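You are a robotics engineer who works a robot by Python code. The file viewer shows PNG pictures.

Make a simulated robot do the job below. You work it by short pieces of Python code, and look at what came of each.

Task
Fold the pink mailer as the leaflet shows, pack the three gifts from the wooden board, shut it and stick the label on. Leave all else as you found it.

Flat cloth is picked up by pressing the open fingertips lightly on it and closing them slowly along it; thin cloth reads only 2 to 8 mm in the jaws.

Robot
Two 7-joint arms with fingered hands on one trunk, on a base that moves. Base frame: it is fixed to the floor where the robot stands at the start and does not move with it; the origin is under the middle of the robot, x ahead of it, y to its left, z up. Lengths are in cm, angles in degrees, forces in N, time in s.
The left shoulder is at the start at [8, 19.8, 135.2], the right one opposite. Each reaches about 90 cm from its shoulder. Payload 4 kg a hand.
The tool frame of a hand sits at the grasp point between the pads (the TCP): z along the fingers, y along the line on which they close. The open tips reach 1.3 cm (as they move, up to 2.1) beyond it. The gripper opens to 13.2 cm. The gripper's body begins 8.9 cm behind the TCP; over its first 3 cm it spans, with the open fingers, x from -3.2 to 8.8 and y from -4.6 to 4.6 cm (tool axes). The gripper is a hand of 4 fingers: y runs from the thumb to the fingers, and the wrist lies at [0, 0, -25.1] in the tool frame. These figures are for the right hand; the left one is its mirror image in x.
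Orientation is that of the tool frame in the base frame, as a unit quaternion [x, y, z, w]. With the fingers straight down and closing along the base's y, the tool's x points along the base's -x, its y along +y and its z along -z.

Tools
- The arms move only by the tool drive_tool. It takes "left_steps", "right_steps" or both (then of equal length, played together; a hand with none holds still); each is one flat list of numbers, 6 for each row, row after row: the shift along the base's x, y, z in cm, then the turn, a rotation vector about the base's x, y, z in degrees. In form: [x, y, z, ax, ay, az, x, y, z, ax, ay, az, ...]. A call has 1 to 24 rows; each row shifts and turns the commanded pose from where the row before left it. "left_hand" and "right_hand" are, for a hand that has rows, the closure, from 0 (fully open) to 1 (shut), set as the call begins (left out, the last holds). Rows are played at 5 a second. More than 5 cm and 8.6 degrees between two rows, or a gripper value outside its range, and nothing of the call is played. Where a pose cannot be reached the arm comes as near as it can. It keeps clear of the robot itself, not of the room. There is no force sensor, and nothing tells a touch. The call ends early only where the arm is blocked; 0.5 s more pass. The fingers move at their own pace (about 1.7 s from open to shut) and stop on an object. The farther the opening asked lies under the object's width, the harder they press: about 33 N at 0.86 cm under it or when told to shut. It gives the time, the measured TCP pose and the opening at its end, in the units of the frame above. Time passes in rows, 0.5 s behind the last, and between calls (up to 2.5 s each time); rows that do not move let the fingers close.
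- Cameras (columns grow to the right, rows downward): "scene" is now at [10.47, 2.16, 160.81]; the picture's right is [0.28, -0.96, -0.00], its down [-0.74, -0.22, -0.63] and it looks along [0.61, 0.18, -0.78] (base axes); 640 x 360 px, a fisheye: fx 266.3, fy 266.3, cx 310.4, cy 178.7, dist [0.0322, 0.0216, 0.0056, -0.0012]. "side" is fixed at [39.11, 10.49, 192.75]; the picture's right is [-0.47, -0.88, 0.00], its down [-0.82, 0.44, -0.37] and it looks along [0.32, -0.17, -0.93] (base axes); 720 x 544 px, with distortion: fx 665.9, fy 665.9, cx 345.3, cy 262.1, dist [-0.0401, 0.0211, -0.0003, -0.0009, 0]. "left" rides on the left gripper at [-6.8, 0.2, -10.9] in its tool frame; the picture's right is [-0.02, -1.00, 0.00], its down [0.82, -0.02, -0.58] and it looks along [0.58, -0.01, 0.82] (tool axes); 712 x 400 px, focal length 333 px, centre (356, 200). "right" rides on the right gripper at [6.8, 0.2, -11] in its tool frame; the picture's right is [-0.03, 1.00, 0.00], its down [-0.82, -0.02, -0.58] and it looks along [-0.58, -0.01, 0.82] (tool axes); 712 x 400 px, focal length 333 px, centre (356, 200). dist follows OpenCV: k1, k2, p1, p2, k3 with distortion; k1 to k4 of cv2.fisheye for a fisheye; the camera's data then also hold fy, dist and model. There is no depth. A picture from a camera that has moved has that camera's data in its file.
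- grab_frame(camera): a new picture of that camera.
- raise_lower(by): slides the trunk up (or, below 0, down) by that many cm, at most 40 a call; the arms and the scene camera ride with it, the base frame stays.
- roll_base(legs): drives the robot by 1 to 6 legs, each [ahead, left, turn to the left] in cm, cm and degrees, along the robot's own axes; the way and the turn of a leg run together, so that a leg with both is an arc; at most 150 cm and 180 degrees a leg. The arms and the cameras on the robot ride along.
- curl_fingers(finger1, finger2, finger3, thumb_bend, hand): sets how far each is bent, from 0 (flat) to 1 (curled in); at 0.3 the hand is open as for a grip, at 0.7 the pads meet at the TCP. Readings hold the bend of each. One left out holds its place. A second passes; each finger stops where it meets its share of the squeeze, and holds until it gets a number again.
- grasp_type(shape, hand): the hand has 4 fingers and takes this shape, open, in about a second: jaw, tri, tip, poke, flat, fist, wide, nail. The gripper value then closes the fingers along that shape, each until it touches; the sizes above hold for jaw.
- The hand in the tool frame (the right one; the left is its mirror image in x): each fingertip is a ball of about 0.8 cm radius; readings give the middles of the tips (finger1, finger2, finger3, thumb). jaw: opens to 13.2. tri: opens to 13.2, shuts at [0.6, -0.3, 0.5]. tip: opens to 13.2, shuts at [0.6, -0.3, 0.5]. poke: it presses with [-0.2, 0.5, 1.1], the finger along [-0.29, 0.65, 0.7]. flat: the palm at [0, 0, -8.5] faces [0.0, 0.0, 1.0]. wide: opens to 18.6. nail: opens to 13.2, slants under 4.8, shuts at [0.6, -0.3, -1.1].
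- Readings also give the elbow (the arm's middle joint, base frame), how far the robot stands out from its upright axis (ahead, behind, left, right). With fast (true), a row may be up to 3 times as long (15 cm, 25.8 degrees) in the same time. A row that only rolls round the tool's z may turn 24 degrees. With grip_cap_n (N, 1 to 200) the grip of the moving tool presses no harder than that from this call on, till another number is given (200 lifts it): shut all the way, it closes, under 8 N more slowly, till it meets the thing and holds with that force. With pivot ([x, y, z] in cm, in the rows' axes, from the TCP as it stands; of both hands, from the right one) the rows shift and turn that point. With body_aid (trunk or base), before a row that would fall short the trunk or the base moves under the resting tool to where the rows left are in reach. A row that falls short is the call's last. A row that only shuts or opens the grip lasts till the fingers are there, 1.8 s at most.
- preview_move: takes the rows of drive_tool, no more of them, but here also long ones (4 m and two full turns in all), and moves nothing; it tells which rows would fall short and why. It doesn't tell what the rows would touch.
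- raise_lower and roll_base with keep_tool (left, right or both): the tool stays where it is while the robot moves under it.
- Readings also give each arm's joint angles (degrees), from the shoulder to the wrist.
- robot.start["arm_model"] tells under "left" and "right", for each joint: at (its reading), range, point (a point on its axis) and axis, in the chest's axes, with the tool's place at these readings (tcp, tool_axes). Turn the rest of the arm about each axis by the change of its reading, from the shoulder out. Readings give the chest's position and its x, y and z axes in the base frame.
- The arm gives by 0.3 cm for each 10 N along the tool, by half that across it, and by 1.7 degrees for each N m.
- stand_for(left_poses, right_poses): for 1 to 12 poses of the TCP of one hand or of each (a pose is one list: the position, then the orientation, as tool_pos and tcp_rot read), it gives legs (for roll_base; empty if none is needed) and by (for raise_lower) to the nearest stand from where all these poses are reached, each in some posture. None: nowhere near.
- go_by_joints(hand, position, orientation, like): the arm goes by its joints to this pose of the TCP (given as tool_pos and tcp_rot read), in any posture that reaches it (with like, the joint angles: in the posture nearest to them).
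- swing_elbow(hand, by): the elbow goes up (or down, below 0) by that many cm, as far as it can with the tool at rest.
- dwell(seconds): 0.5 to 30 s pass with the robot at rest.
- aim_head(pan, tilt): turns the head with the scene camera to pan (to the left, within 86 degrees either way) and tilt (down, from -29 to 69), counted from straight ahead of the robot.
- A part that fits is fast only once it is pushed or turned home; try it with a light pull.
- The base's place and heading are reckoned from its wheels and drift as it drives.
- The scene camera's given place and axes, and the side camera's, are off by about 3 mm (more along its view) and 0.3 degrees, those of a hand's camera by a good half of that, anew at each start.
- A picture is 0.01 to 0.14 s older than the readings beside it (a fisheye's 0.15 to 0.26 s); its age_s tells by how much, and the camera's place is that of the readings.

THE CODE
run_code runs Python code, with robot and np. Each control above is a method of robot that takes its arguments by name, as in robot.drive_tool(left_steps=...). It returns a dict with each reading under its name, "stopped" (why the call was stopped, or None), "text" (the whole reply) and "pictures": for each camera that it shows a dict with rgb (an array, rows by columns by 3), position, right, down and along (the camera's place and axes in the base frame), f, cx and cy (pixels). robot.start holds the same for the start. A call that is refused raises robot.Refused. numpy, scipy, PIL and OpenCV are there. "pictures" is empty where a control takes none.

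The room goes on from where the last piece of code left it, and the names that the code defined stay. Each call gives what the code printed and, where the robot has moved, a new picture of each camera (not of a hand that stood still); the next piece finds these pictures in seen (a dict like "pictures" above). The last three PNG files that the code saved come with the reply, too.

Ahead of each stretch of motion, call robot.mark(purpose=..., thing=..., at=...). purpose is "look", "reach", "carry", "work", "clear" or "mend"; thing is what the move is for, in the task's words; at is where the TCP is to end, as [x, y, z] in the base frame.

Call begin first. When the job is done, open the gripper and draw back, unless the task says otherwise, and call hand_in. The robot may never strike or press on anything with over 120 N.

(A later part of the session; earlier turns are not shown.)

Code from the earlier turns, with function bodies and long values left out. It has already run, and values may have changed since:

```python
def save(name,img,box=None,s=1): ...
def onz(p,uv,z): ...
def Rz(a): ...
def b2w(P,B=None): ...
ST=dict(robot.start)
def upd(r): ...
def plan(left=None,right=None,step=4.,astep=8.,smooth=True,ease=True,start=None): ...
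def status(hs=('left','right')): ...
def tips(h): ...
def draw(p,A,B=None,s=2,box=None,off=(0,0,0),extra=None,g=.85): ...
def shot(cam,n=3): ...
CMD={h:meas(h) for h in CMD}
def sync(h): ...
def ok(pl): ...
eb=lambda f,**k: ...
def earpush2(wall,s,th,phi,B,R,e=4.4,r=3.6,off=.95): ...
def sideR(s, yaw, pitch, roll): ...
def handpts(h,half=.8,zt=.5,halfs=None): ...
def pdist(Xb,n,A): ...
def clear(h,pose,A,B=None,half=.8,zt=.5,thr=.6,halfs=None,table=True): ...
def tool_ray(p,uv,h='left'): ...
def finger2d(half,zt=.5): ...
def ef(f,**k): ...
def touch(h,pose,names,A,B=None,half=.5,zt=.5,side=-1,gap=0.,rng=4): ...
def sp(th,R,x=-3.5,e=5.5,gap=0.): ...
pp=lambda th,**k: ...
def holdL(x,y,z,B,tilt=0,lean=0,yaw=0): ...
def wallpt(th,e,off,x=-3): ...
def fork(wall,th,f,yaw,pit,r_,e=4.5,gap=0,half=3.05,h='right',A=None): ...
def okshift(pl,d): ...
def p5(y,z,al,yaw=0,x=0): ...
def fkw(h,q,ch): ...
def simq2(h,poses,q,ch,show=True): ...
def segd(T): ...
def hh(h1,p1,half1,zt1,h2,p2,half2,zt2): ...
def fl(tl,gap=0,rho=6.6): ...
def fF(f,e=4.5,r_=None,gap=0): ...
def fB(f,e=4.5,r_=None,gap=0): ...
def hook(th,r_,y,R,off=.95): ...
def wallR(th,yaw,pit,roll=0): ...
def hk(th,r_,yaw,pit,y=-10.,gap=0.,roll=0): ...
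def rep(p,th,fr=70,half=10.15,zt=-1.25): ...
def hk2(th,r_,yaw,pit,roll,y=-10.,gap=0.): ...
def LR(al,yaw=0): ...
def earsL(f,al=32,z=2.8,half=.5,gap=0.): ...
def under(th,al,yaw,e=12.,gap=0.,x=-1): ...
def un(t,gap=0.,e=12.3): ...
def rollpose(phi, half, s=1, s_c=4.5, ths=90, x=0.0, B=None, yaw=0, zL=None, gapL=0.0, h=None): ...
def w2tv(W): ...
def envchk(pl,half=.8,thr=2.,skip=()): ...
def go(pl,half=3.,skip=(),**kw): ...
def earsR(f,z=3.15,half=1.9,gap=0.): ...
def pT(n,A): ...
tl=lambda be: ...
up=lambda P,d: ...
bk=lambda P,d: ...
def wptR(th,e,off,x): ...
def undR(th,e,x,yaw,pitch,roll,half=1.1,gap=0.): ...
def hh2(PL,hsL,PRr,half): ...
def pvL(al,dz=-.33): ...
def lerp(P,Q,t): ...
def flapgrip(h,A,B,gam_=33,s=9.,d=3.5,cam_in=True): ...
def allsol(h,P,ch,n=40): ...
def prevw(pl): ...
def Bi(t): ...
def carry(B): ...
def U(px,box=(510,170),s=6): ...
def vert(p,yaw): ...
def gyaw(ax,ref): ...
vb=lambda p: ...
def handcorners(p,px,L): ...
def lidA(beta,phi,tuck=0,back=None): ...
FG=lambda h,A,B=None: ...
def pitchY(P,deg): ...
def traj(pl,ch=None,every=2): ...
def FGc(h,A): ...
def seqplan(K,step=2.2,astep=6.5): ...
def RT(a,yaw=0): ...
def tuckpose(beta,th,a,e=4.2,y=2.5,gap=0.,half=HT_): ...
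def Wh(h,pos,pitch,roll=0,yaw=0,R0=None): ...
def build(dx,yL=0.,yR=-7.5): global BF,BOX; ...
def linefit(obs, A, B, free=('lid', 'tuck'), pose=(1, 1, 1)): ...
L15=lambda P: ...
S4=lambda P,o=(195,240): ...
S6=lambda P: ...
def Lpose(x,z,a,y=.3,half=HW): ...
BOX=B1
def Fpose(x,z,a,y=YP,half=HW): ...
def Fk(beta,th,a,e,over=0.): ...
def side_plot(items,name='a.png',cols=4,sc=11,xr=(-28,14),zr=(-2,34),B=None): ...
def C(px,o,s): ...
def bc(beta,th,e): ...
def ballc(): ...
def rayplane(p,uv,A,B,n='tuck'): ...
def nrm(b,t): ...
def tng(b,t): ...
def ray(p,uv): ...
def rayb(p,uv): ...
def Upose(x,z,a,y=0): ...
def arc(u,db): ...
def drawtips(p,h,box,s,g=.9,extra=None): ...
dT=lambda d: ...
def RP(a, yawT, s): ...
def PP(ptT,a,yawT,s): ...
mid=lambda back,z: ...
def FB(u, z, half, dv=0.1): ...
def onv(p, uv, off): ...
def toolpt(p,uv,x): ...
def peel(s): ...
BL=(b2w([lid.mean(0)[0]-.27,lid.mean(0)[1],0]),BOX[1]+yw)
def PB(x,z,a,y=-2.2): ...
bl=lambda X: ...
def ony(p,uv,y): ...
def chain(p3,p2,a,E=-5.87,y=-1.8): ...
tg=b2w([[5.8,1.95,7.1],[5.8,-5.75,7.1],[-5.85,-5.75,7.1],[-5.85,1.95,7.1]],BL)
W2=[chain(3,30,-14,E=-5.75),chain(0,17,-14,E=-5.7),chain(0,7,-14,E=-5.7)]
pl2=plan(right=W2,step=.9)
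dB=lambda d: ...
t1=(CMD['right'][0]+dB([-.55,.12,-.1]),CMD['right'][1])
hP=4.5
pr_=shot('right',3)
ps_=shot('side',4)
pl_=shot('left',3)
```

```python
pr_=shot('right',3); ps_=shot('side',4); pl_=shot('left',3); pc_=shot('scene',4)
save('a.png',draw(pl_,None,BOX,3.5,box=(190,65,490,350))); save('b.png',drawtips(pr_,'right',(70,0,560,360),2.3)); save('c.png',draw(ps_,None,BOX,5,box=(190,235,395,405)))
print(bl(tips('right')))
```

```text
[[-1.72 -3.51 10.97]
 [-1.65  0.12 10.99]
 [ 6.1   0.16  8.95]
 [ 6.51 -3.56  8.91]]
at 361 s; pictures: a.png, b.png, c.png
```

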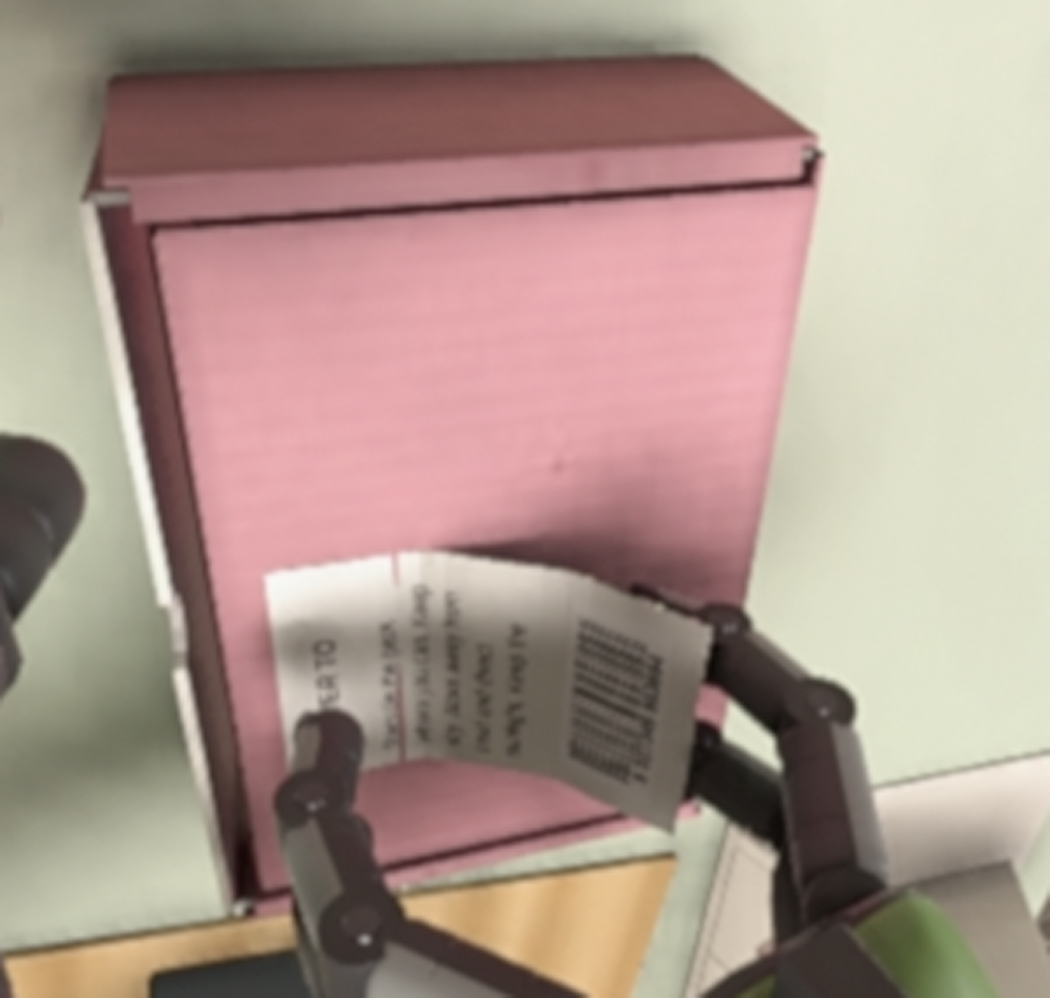

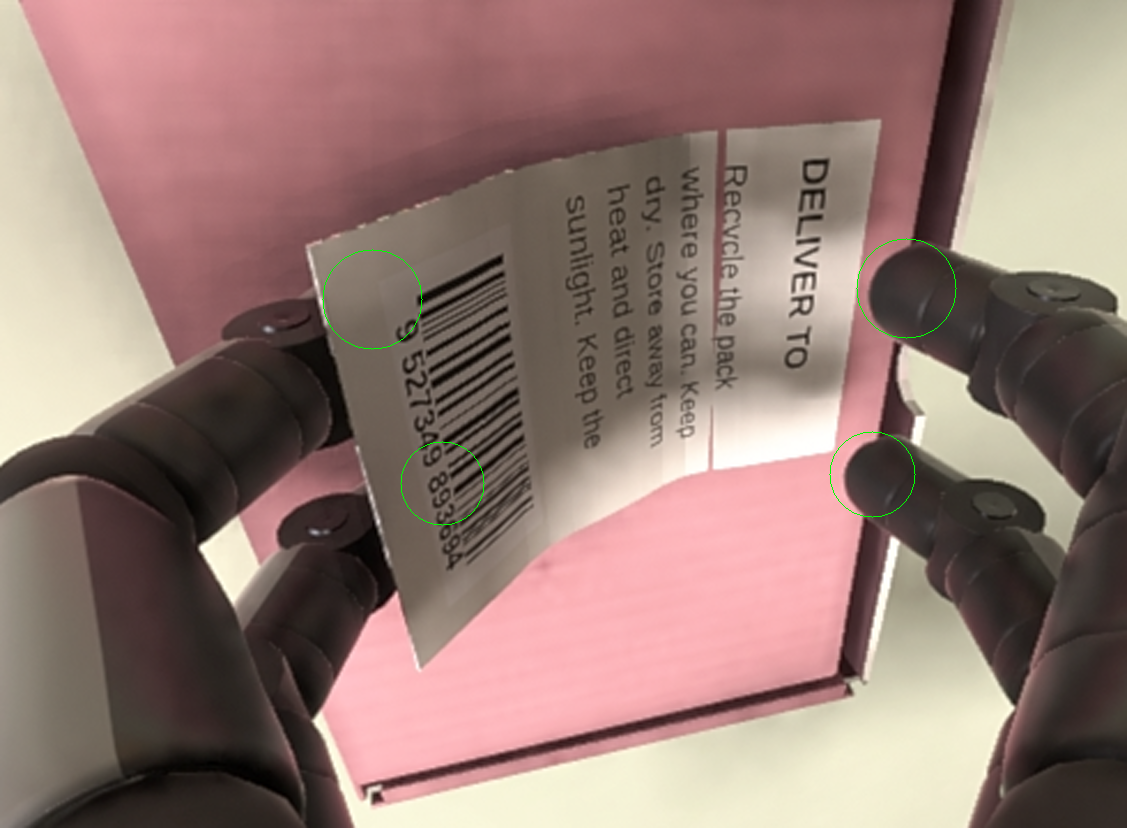

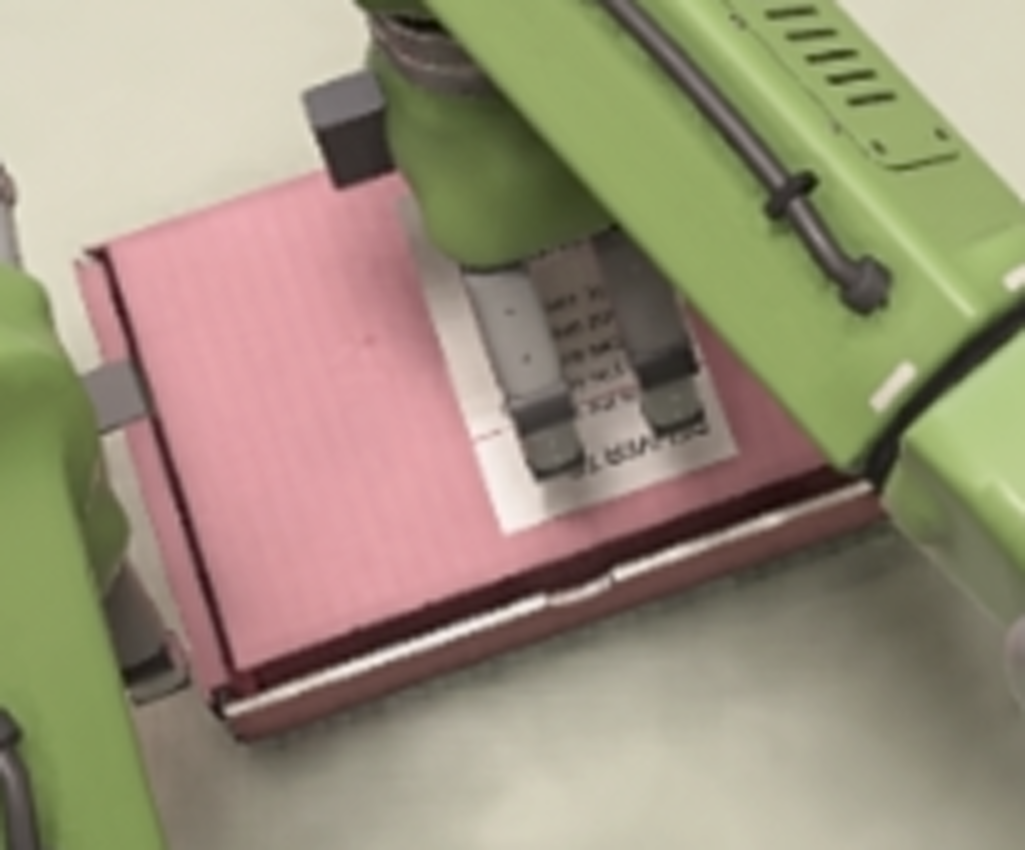

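```python
Z=85.85+7.07
print('side',[bl(onz(ps_,C(q,(190,235),5),Z)[0])[:2].tolist() for q in[(106,250),(240,670),(822,461),(506,535),(737,453),(472,438)]])
print('left',[bl(onz(pl_,C(q,(190,65),3.5),Z)[0])[:2].tolist() for q in[(155,235),(820,186),(262,897),(265,576),(396,553),(440,551)]])
print('right',[bl(onz(pr_,C(q,(70,0),2.3),Z)[0])[:2].tolist() for q in[(953,0),(840,676),(20,0),(175,362),(880,119),(836,454),(722,131),(711,469)]])
print('profile R',[ony(pr_,C(q,(70,0),2.3),-5.5).tolist() for q in[(722,131),(680,136),(515,170),(306,245)]])
print('profile L',[ony(pr_,C(q,(70,0),2.3),2.2).tolist() for q in[(711,469),(675,477),(545,550),(421,669)]])
print('profile L left cam',[ony(pl_,C(q,(190,65),3.5),2.1).tolist() for q in[(396,553),(440,551),(585,576),(712,628)]])
print(ST['right_bend'])
```

```text
side [[10.43, 10.8], [-4.1, 10.89], [-4.26, -8.09], [-2.98, 1.91], [-3.07, -5.7], [0.34, 1.88]]
left [[-4.29, 11.21], [10.56, 11.12], [-4.56, -10.43], [-3.13, 2.08], [0.13, 2.15], [1.27, 1.98]]
right [[-4.16, -7.08], [-4.19, 11.32], [10.32, -7.71], [10.37, -2.11], [-3.03, -5.19], [-3.03, 2.53], [0.11, -5.22], [0.21, 2.33]]
profile R [[0.52, -5.5, 8.31], [1.27, -5.5, 8.41], [4.06, -5.5, 9.58], [6.63, -5.5, 11.99]]
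profile L [[0.27, 2.2, 7.25], [1.16, 2.2, 7.31], [4.41, 2.2, 9.01], [6.91, 2.2, 11.51]]
profile L left cam [[0.14, 2.1, 7.01], [1.24, 2.1, 7.21], [4.54, 2.1, 9.1], [6.91, 2.1, 11.71]]
[0.51, 0.51, 0.5, 0.47]
at 361 s; pictures: none, as the robot has not moved
```

```python
BL0=BL; BL=(b2w([2.87,.25,0],BL0),BL0[1])
tg=b2w([[5.8,1.85,7.1],[5.8,-5.85,7.1],[-5.85,-5.85,7.1],[-5.85,1.85,7.1]],BL)
hq=3.7
def NB(x,z,a,half,y=-1.9): R=RP(a,BL[1],-1); return (b2w([x,y,z],BL)-R@[0,half,.5],R)
def FBb(x,z,a,half,y=-1.9): R=RP(a,BL[1],-1); return (b2w([x,y,z],BL)-R@[0,-half,.5],R)
W=[FBb(3.4,8.95,-8,hq),FBb(3.4,8.9,-1,hq),FBb(3.4,8.75,4,hq),NB(-3.95,7.7,7,hq)]
for w in W: print(bl(w[0]+w[1]@[0,hq,.5]),bl(w[0]+w[1]@[0,-hq,.5]),hh('left',CMD['left'],6.7,.5,'right',w,hq,.5))
pl=plan(right=W,step=.9,astep=4)
robot.mark(purpose='work',thing='label',at=W[-1][0].round(1).tolist())
r=go(pl,half=hq,right_hand=1-(2*hq-1.6)/18.6); print(bl(tips('right')),ST['right_fingertips'],ST['right_bend'])
pr_=shot('right',3); pl_=shot('left',3)
save('a.png',draw(pl_,None,BOX,3.5,box=(190,65,490,350),extra=tg)); save('b.png',drawtips(pr_,'right',(70,0,600,360),2.1))
```

```text
[-3.93 -1.9   9.98] [ 3.4  -1.9   8.95] ('block', 'wrist', 7.2)
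[-4.   -1.9   9.03] [ 3.4 -1.9  8.9] ('block', 'wrist', 5.4)
[-3.98 -1.9   8.23] [ 3.4  -1.9   8.75] ('block', 'wrist', 4.4)
[-3.95 -1.9   7.7 ] [ 3.39 -1.9   8.6 ] ('block', 'wrist', 4.0)
right box [ 2.42 -2.03  8.95] err [-0.01 -0.05  0.3 ] [-0.1  0.2  0.1] w 5.81 q [-26, 13, 47, 43, 37, -119, -117] elb [37.0, -6.0, 117.0]
[[-3.96 -3.82  7.96]
 [-3.98 -0.13  7.99]
 [ 3.34 -0.18  8.96]
 [ 3.4  -3.86  8.84]] [[1.86, 3.71, 0.56], [-1.83, 3.72, 0.52], [-1.77, -3.66, 0.43], [1.91, -3.7, 0.56]] [0.52, 0.52, 0.53, 0.52]
at 363 s; pictures: scene, right, side, a.png, b.png
```

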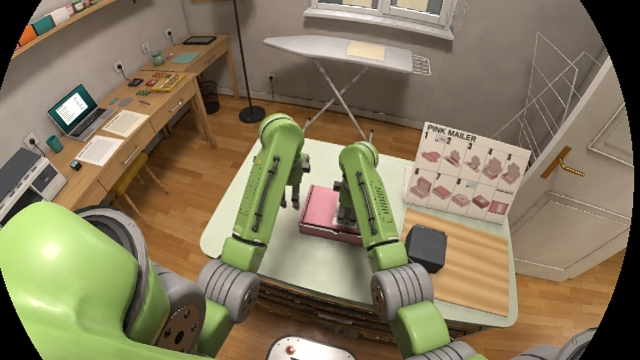

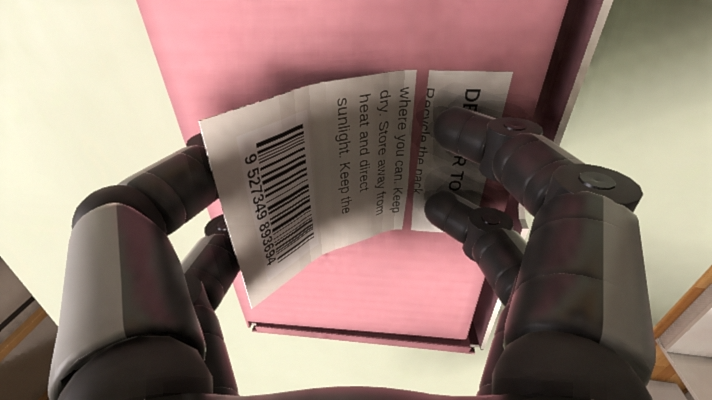

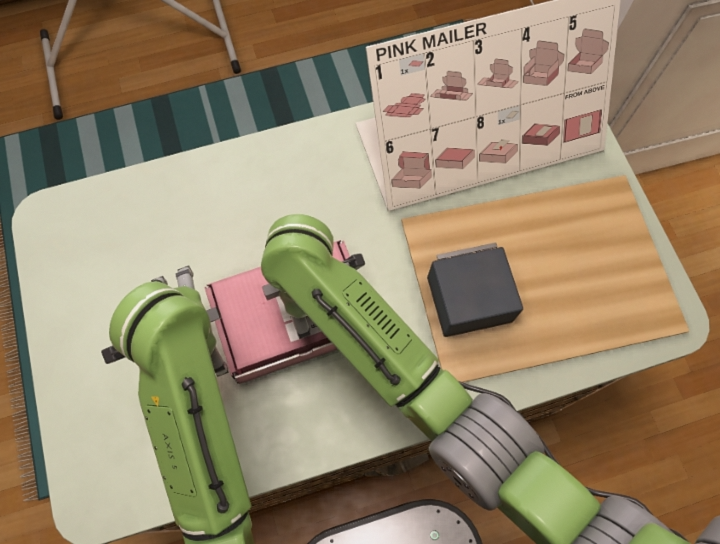

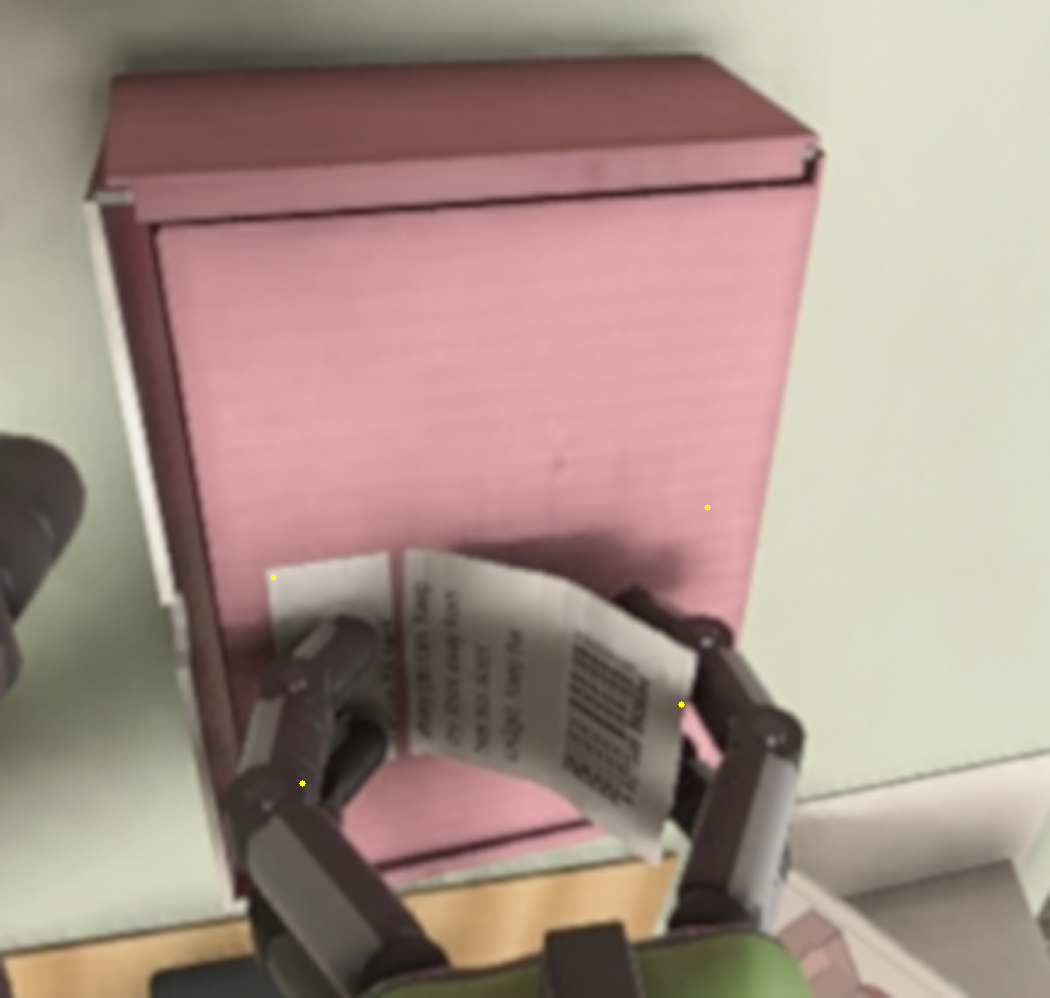

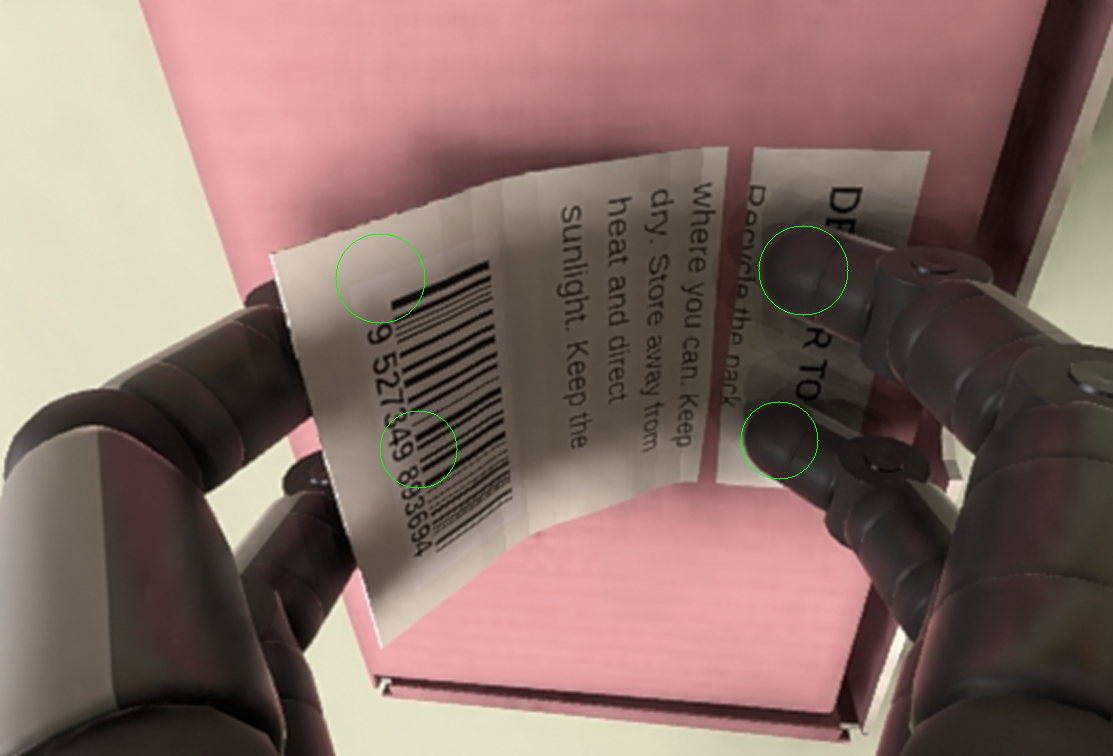

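```python
robot.mark(purpose='clear',thing='label',at=CMD['right'][0].round(1).tolist())
r=upd(robot.curl_fingers(finger3=.2,thumb_bend=.2,hand='right')); status(('right',)); print(bl(tips('right')),ST['right_fingertips'],ST['right_bend'])
pr_=shot('right',3); pl_=shot('left',3)
save('a.png',draw(pl_,None,BOX,3.5,box=(190,65,490,350),extra=tg)); save('b.png',drawtips(pr_,'right',(0,0,600,360),1.9))
```

```text
right box [ 2.45 -2.02  8.9 ] err [ 0.02 -0.05  0.25] [-0.1  0.3  0. ] w 9.46 q [-26, 13, 47, 43, 38, -119, -117] elb [37.0, -6.0, 117.0]
[[-3.93 -3.81  7.92]
 [-3.95 -0.12  7.95]
 [ 6.64 -0.15  9.28]
 [ 6.98 -3.85  9.28]] [[1.86, 3.71, 0.56], [-1.83, 3.72, 0.52], [-1.8, -6.95, 0.43], [1.9, -7.29, 0.47]] [0.52, 0.52, 0.33, 0.35]
at 364 s; pictures: scene, right, side, a.png, b.png
```

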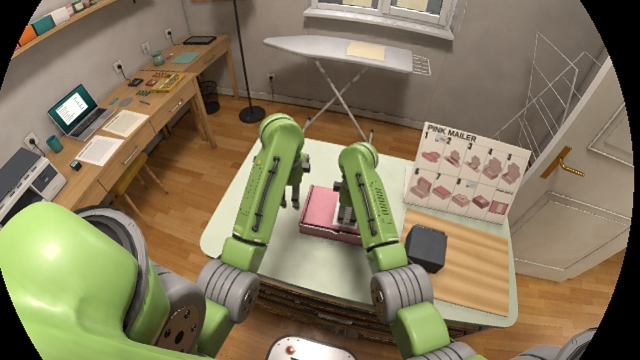

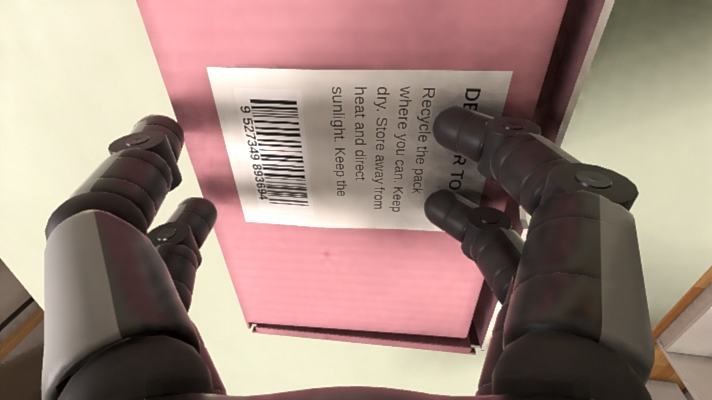

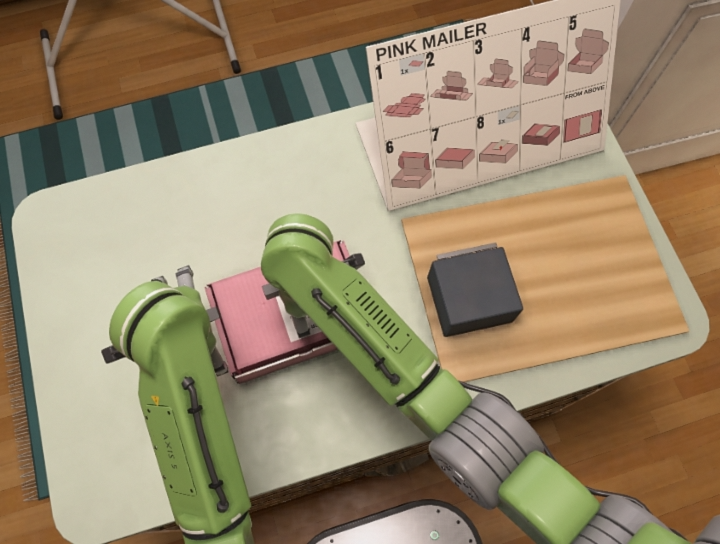

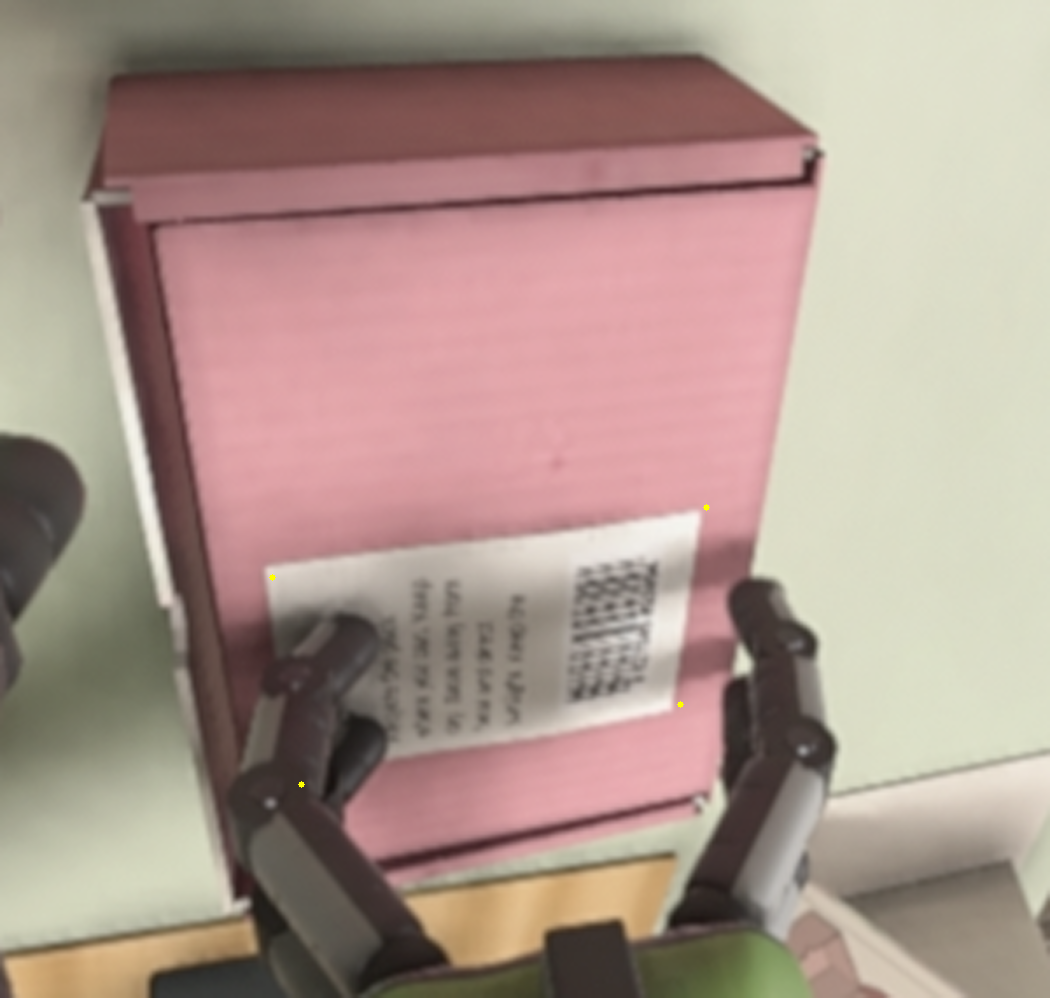

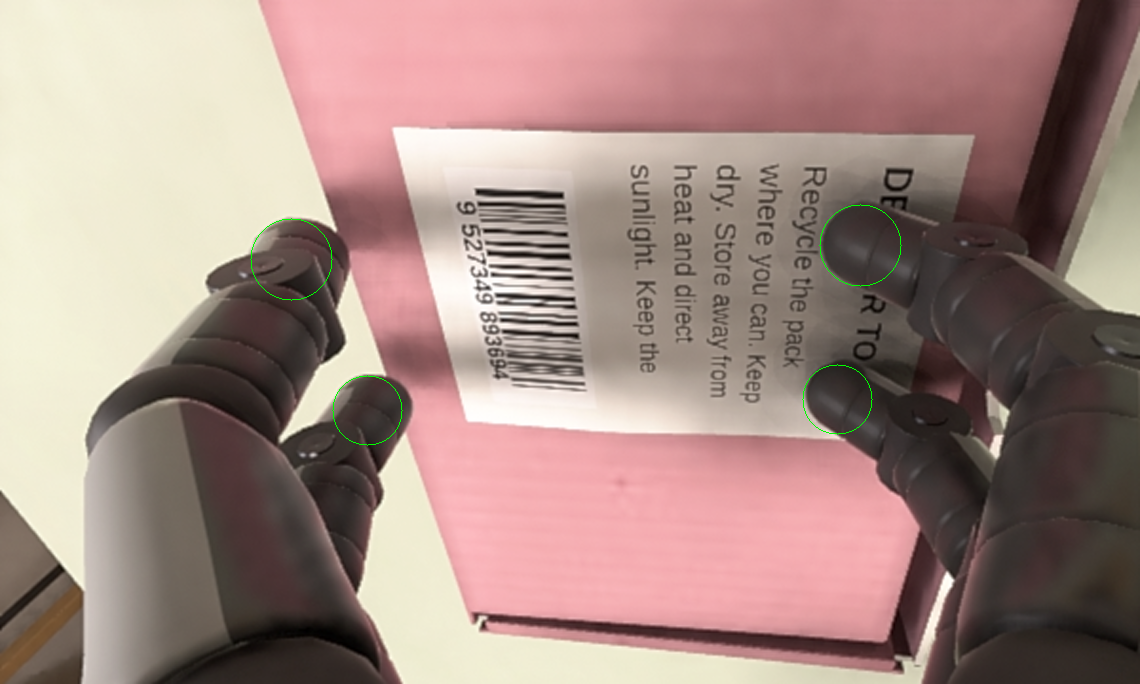

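```python
W=[NB(-3.95,7.42,7,hq),NB(-2.6,7.45,7,hq),NB(-1.2,7.5,7,hq),NB(0.1,7.53,7,hq)]
W2=[NB(1.6,7.58,7,hq),NB(3.1,7.63,7,hq),NB(4.5,7.68,7,hq)]
print(prevw({'right':W+W2})[:100])
robot.mark(purpose='work',thing='label',at=W2[-1][0].round(1).tolist())
r=go({'right':[W[0]]+W},half=hq); print(bl(tips('right')),ST['right_fingertips'],ST['right_bend'])
pr_=shot('right',3); pl_=shot('left',3)
save('a.png',draw(pl_,None,BOX,3.5,box=(190,65,490,350),extra=tg)); save('b.png',drawtips(pr_,'right',(100,0,712,380),1.9))
```

```text
every row is in reach
right fingertips at the last pose, as now bent (base frame): [[74.5, -0.7, 93.
right box [ 6.36 -2.14  8.8 ] err [-0.12 -0.07  0.32] [0.1 0.7 0.2] w 10.82 q [-25, 25, 38, 36, 35, -113, -122] elb [41.0, -6.0, 119.0]
[[-0.14 -3.8   7.89]
 [-0.3  -0.2   7.91]
 [11.89 -0.09  9.54]
 [12.07 -3.9   9.83]] [[1.81, 3.82, 0.49], [-1.79, 3.97, 0.46], [-1.86, -8.33, 0.18], [1.95, -8.53, -0.09]] [0.52, 0.51, 0.21, 0.29]
at 365 s; pictures: scene, right, side, a.png, b.png
```

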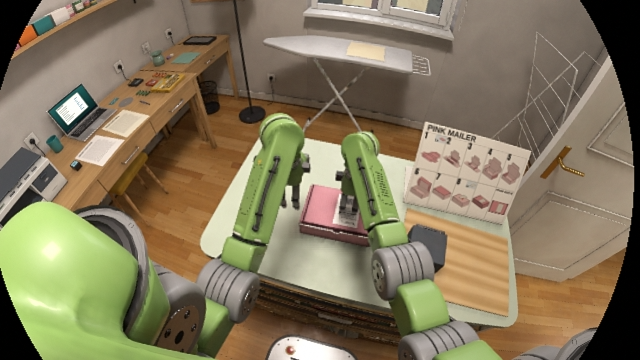

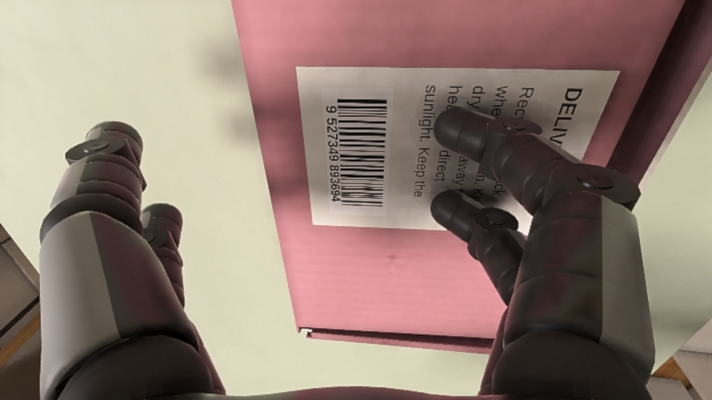

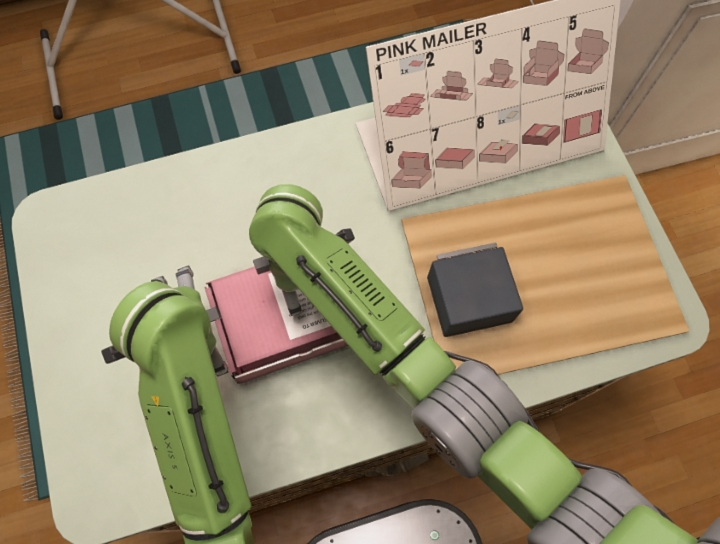

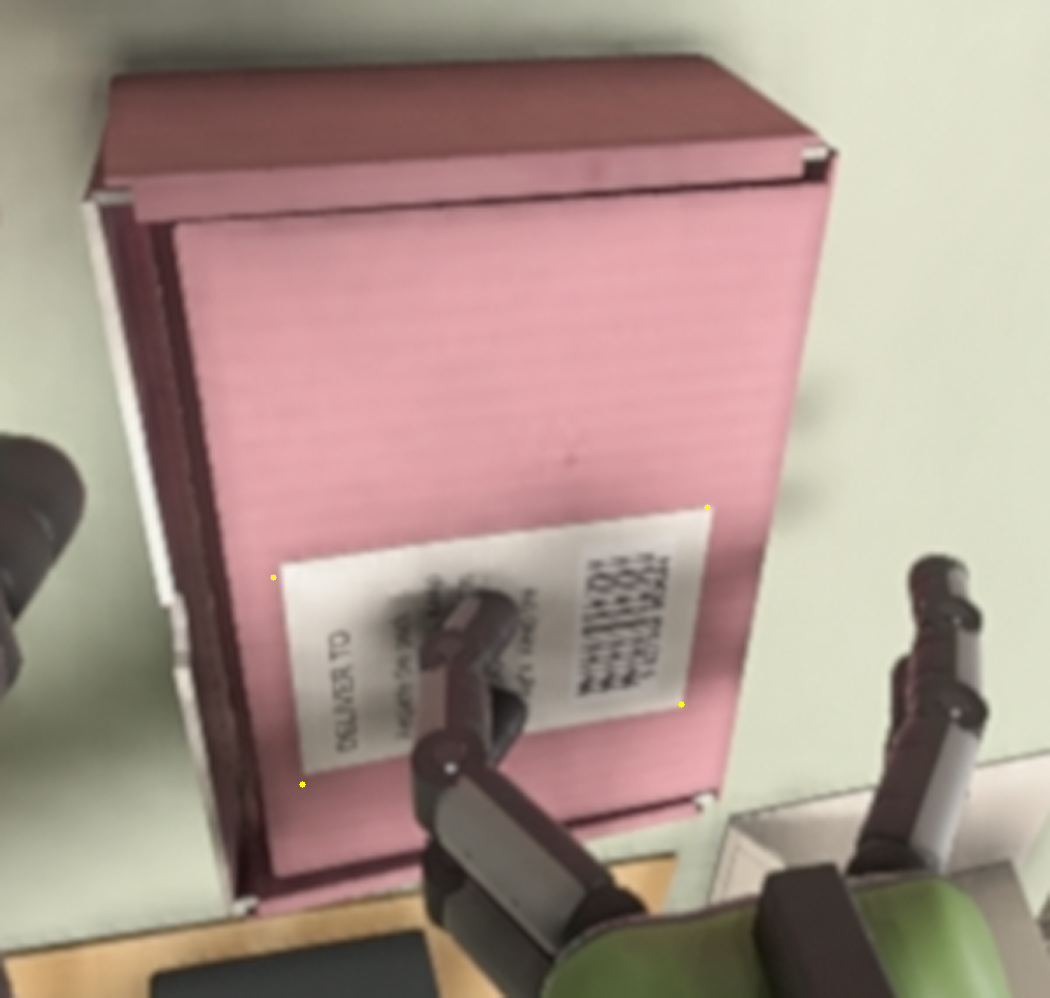

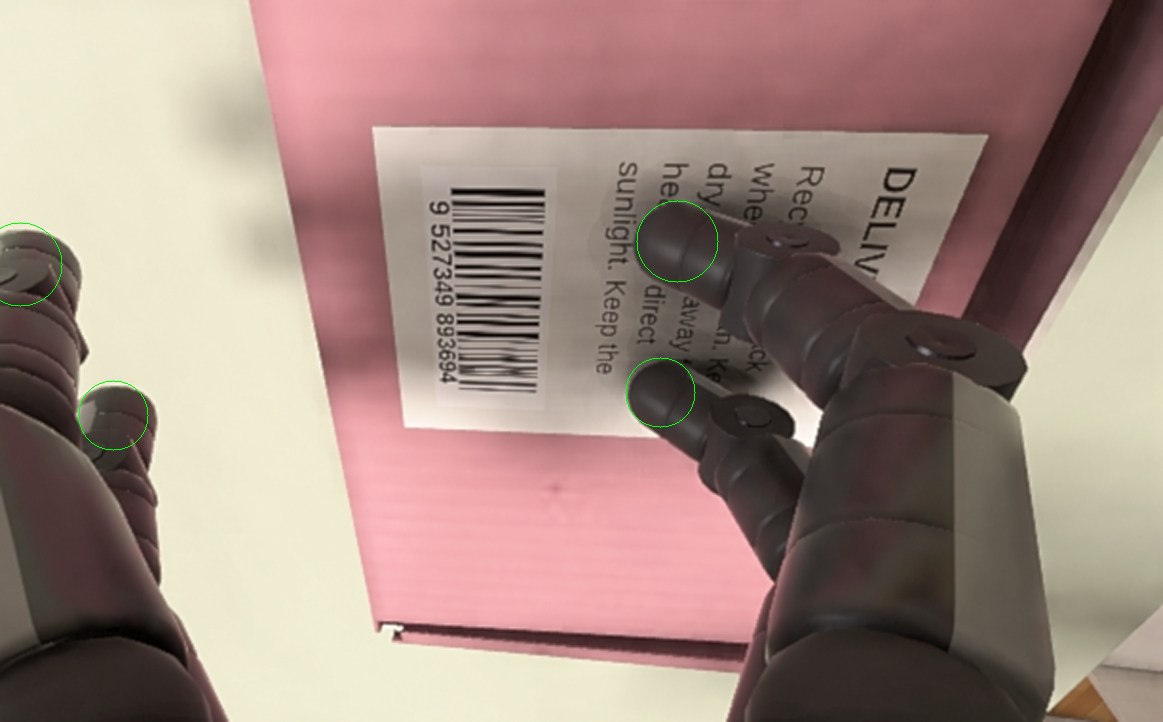

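```python
W=[NB(0.0,8.8,7,hq),NB(2.4,9.2,7,hq),NB(4.6,8.7,7,hq),NB(4.7,7.68,7,hq),NB(4.7,7.66,7,hq),NB(3.4,7.62,7,hq),NB(2.1,7.58,7,hq),NB(0.8,7.54,7,hq)]
robot.mark(purpose='work',thing='label',at=W[-1][0].round(1).tolist())
r=go({'right':W},half=hq); print(bl(tips('right')),ST['right_fingertips'],ST['right_bend'])
pr_=shot('right',3); pl_=shot('left',3)
save('a.png',draw(pl_,None,BOX,3.5,box=(190,65,490,350),extra=tg)); save('b.png',drawtips(pr_,'right',(100,0,712,380),1.9))
```

```text
right box [ 7.15 -2.16  8.88] err [-0.02 -0.07  0.39] [0.2 0.1 0.1] w 10.45 q [-24, 27, 36, 34, 34, -111, -123] elb [42.0, -6.0, 119.0]
[[ 0.98 -3.83  7.9 ]
 [ 0.99 -0.19  8.03]
 [12.68 -0.09  9.71]
 [12.6  -3.8   9.89]] [[1.86, 3.51, 0.56], [-1.78, 3.48, 0.44], [-1.86, -8.33, 0.18], [1.85, -8.27, -0.02]] [0.54, 0.54, 0.21, 0.32]
at 367 s; pictures: scene, right, side, a.png, b.png
```

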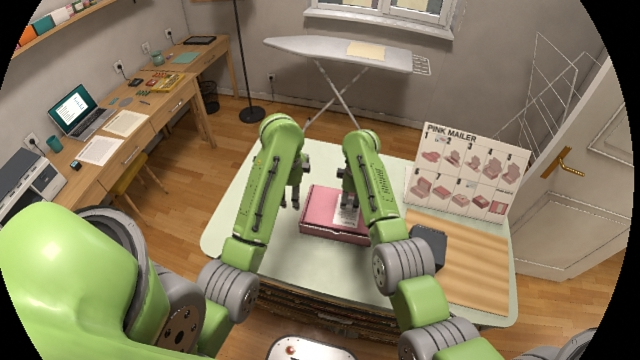

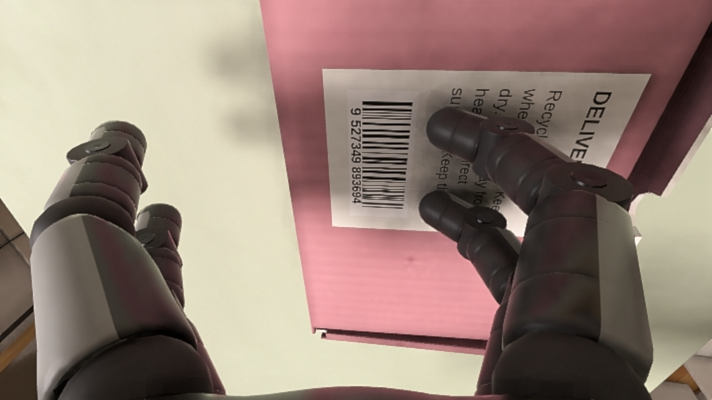

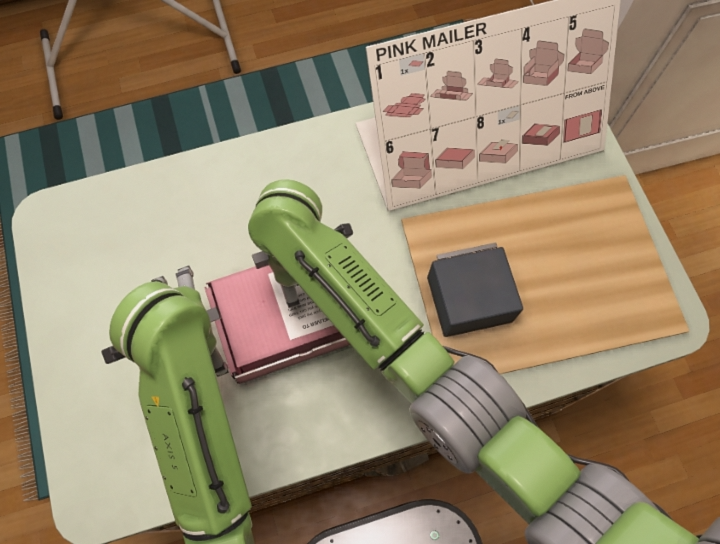

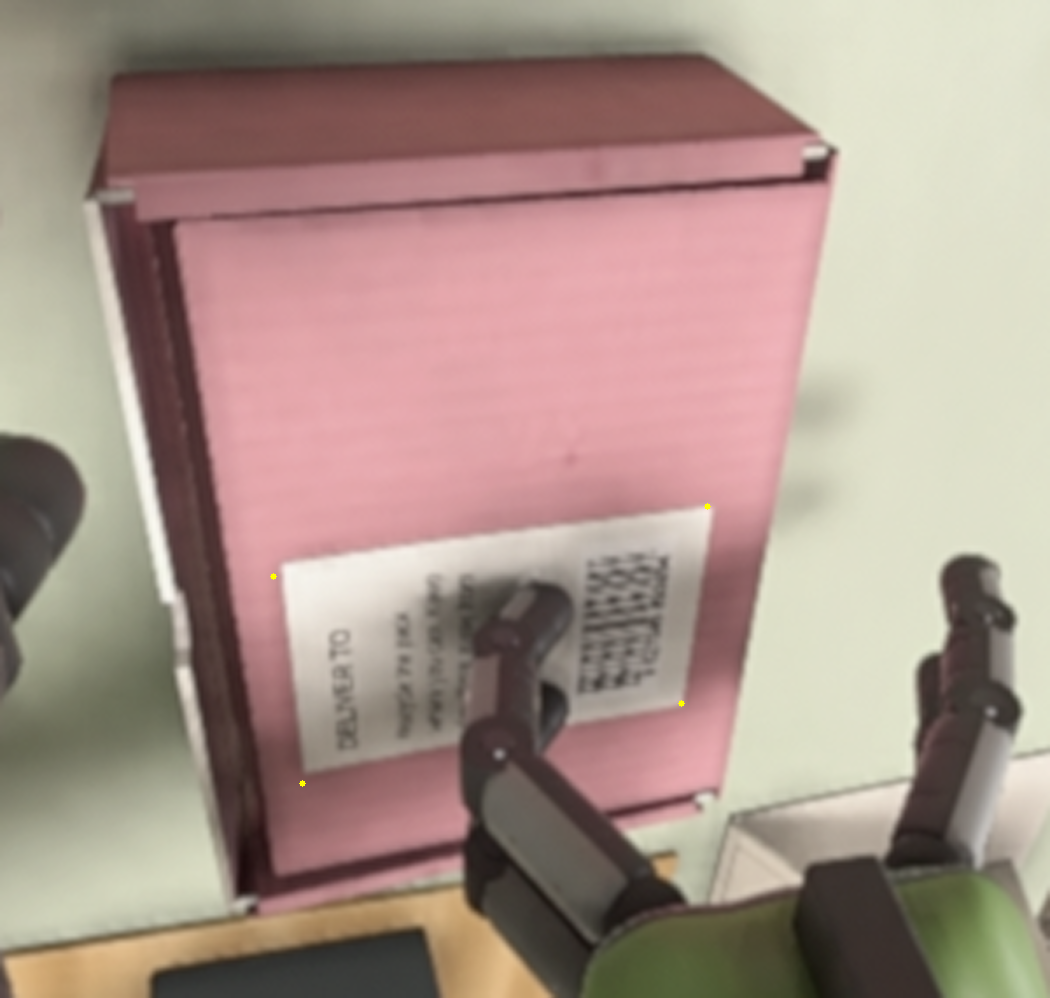

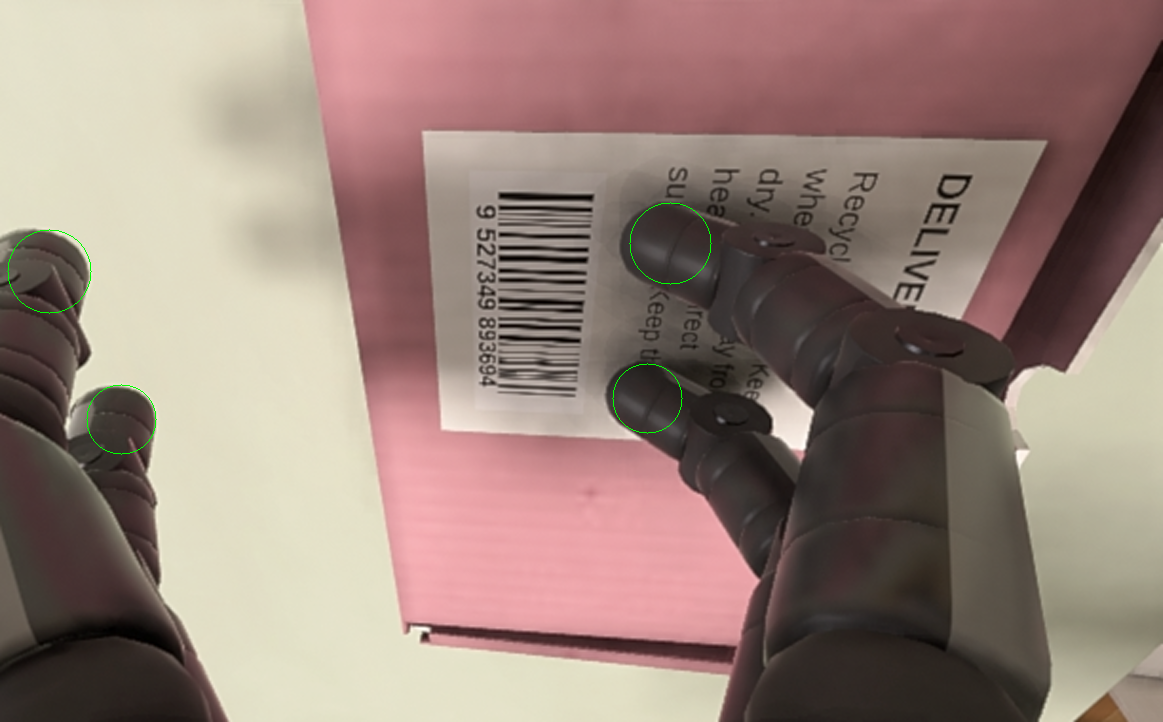

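```python
W=[NB(0.8,9.5,7,hq),NB(-0.8,12.2,6,hq,y=-2.5),NB(-3,14,5,hq,y=-3.5)]
robot.mark(purpose='clear',thing='label',at=W[-1][0].round(1).tolist())
r=go(plan(right=W,step=2.5),half=hq)
pr_=shot('right',4); pl_=shot('left',4); pc_=shot('scene',6); ps_=shot('side',5)
save('a.png',draw(pl_,None,BOX,3.5,box=(190,65,490,350),extra=tg)); save('b.png',draw(pr_,None,BOX,1.7)); save('c.png',draw(ps_,None,BOX,5,box=(190,235,395,405)))
```

```text
right box [ 3.32 -3.92 14.75] err [-0.04 -0.32 -0.07] [-0.2 -0.   0.1] w 10.71 q [-24, 15, 55, 38, 45, -130, -114] elb [39.0, -7.0, 120.0]
at 369 s; pictures: scene, right, side, a.png, b.png, c.png
```

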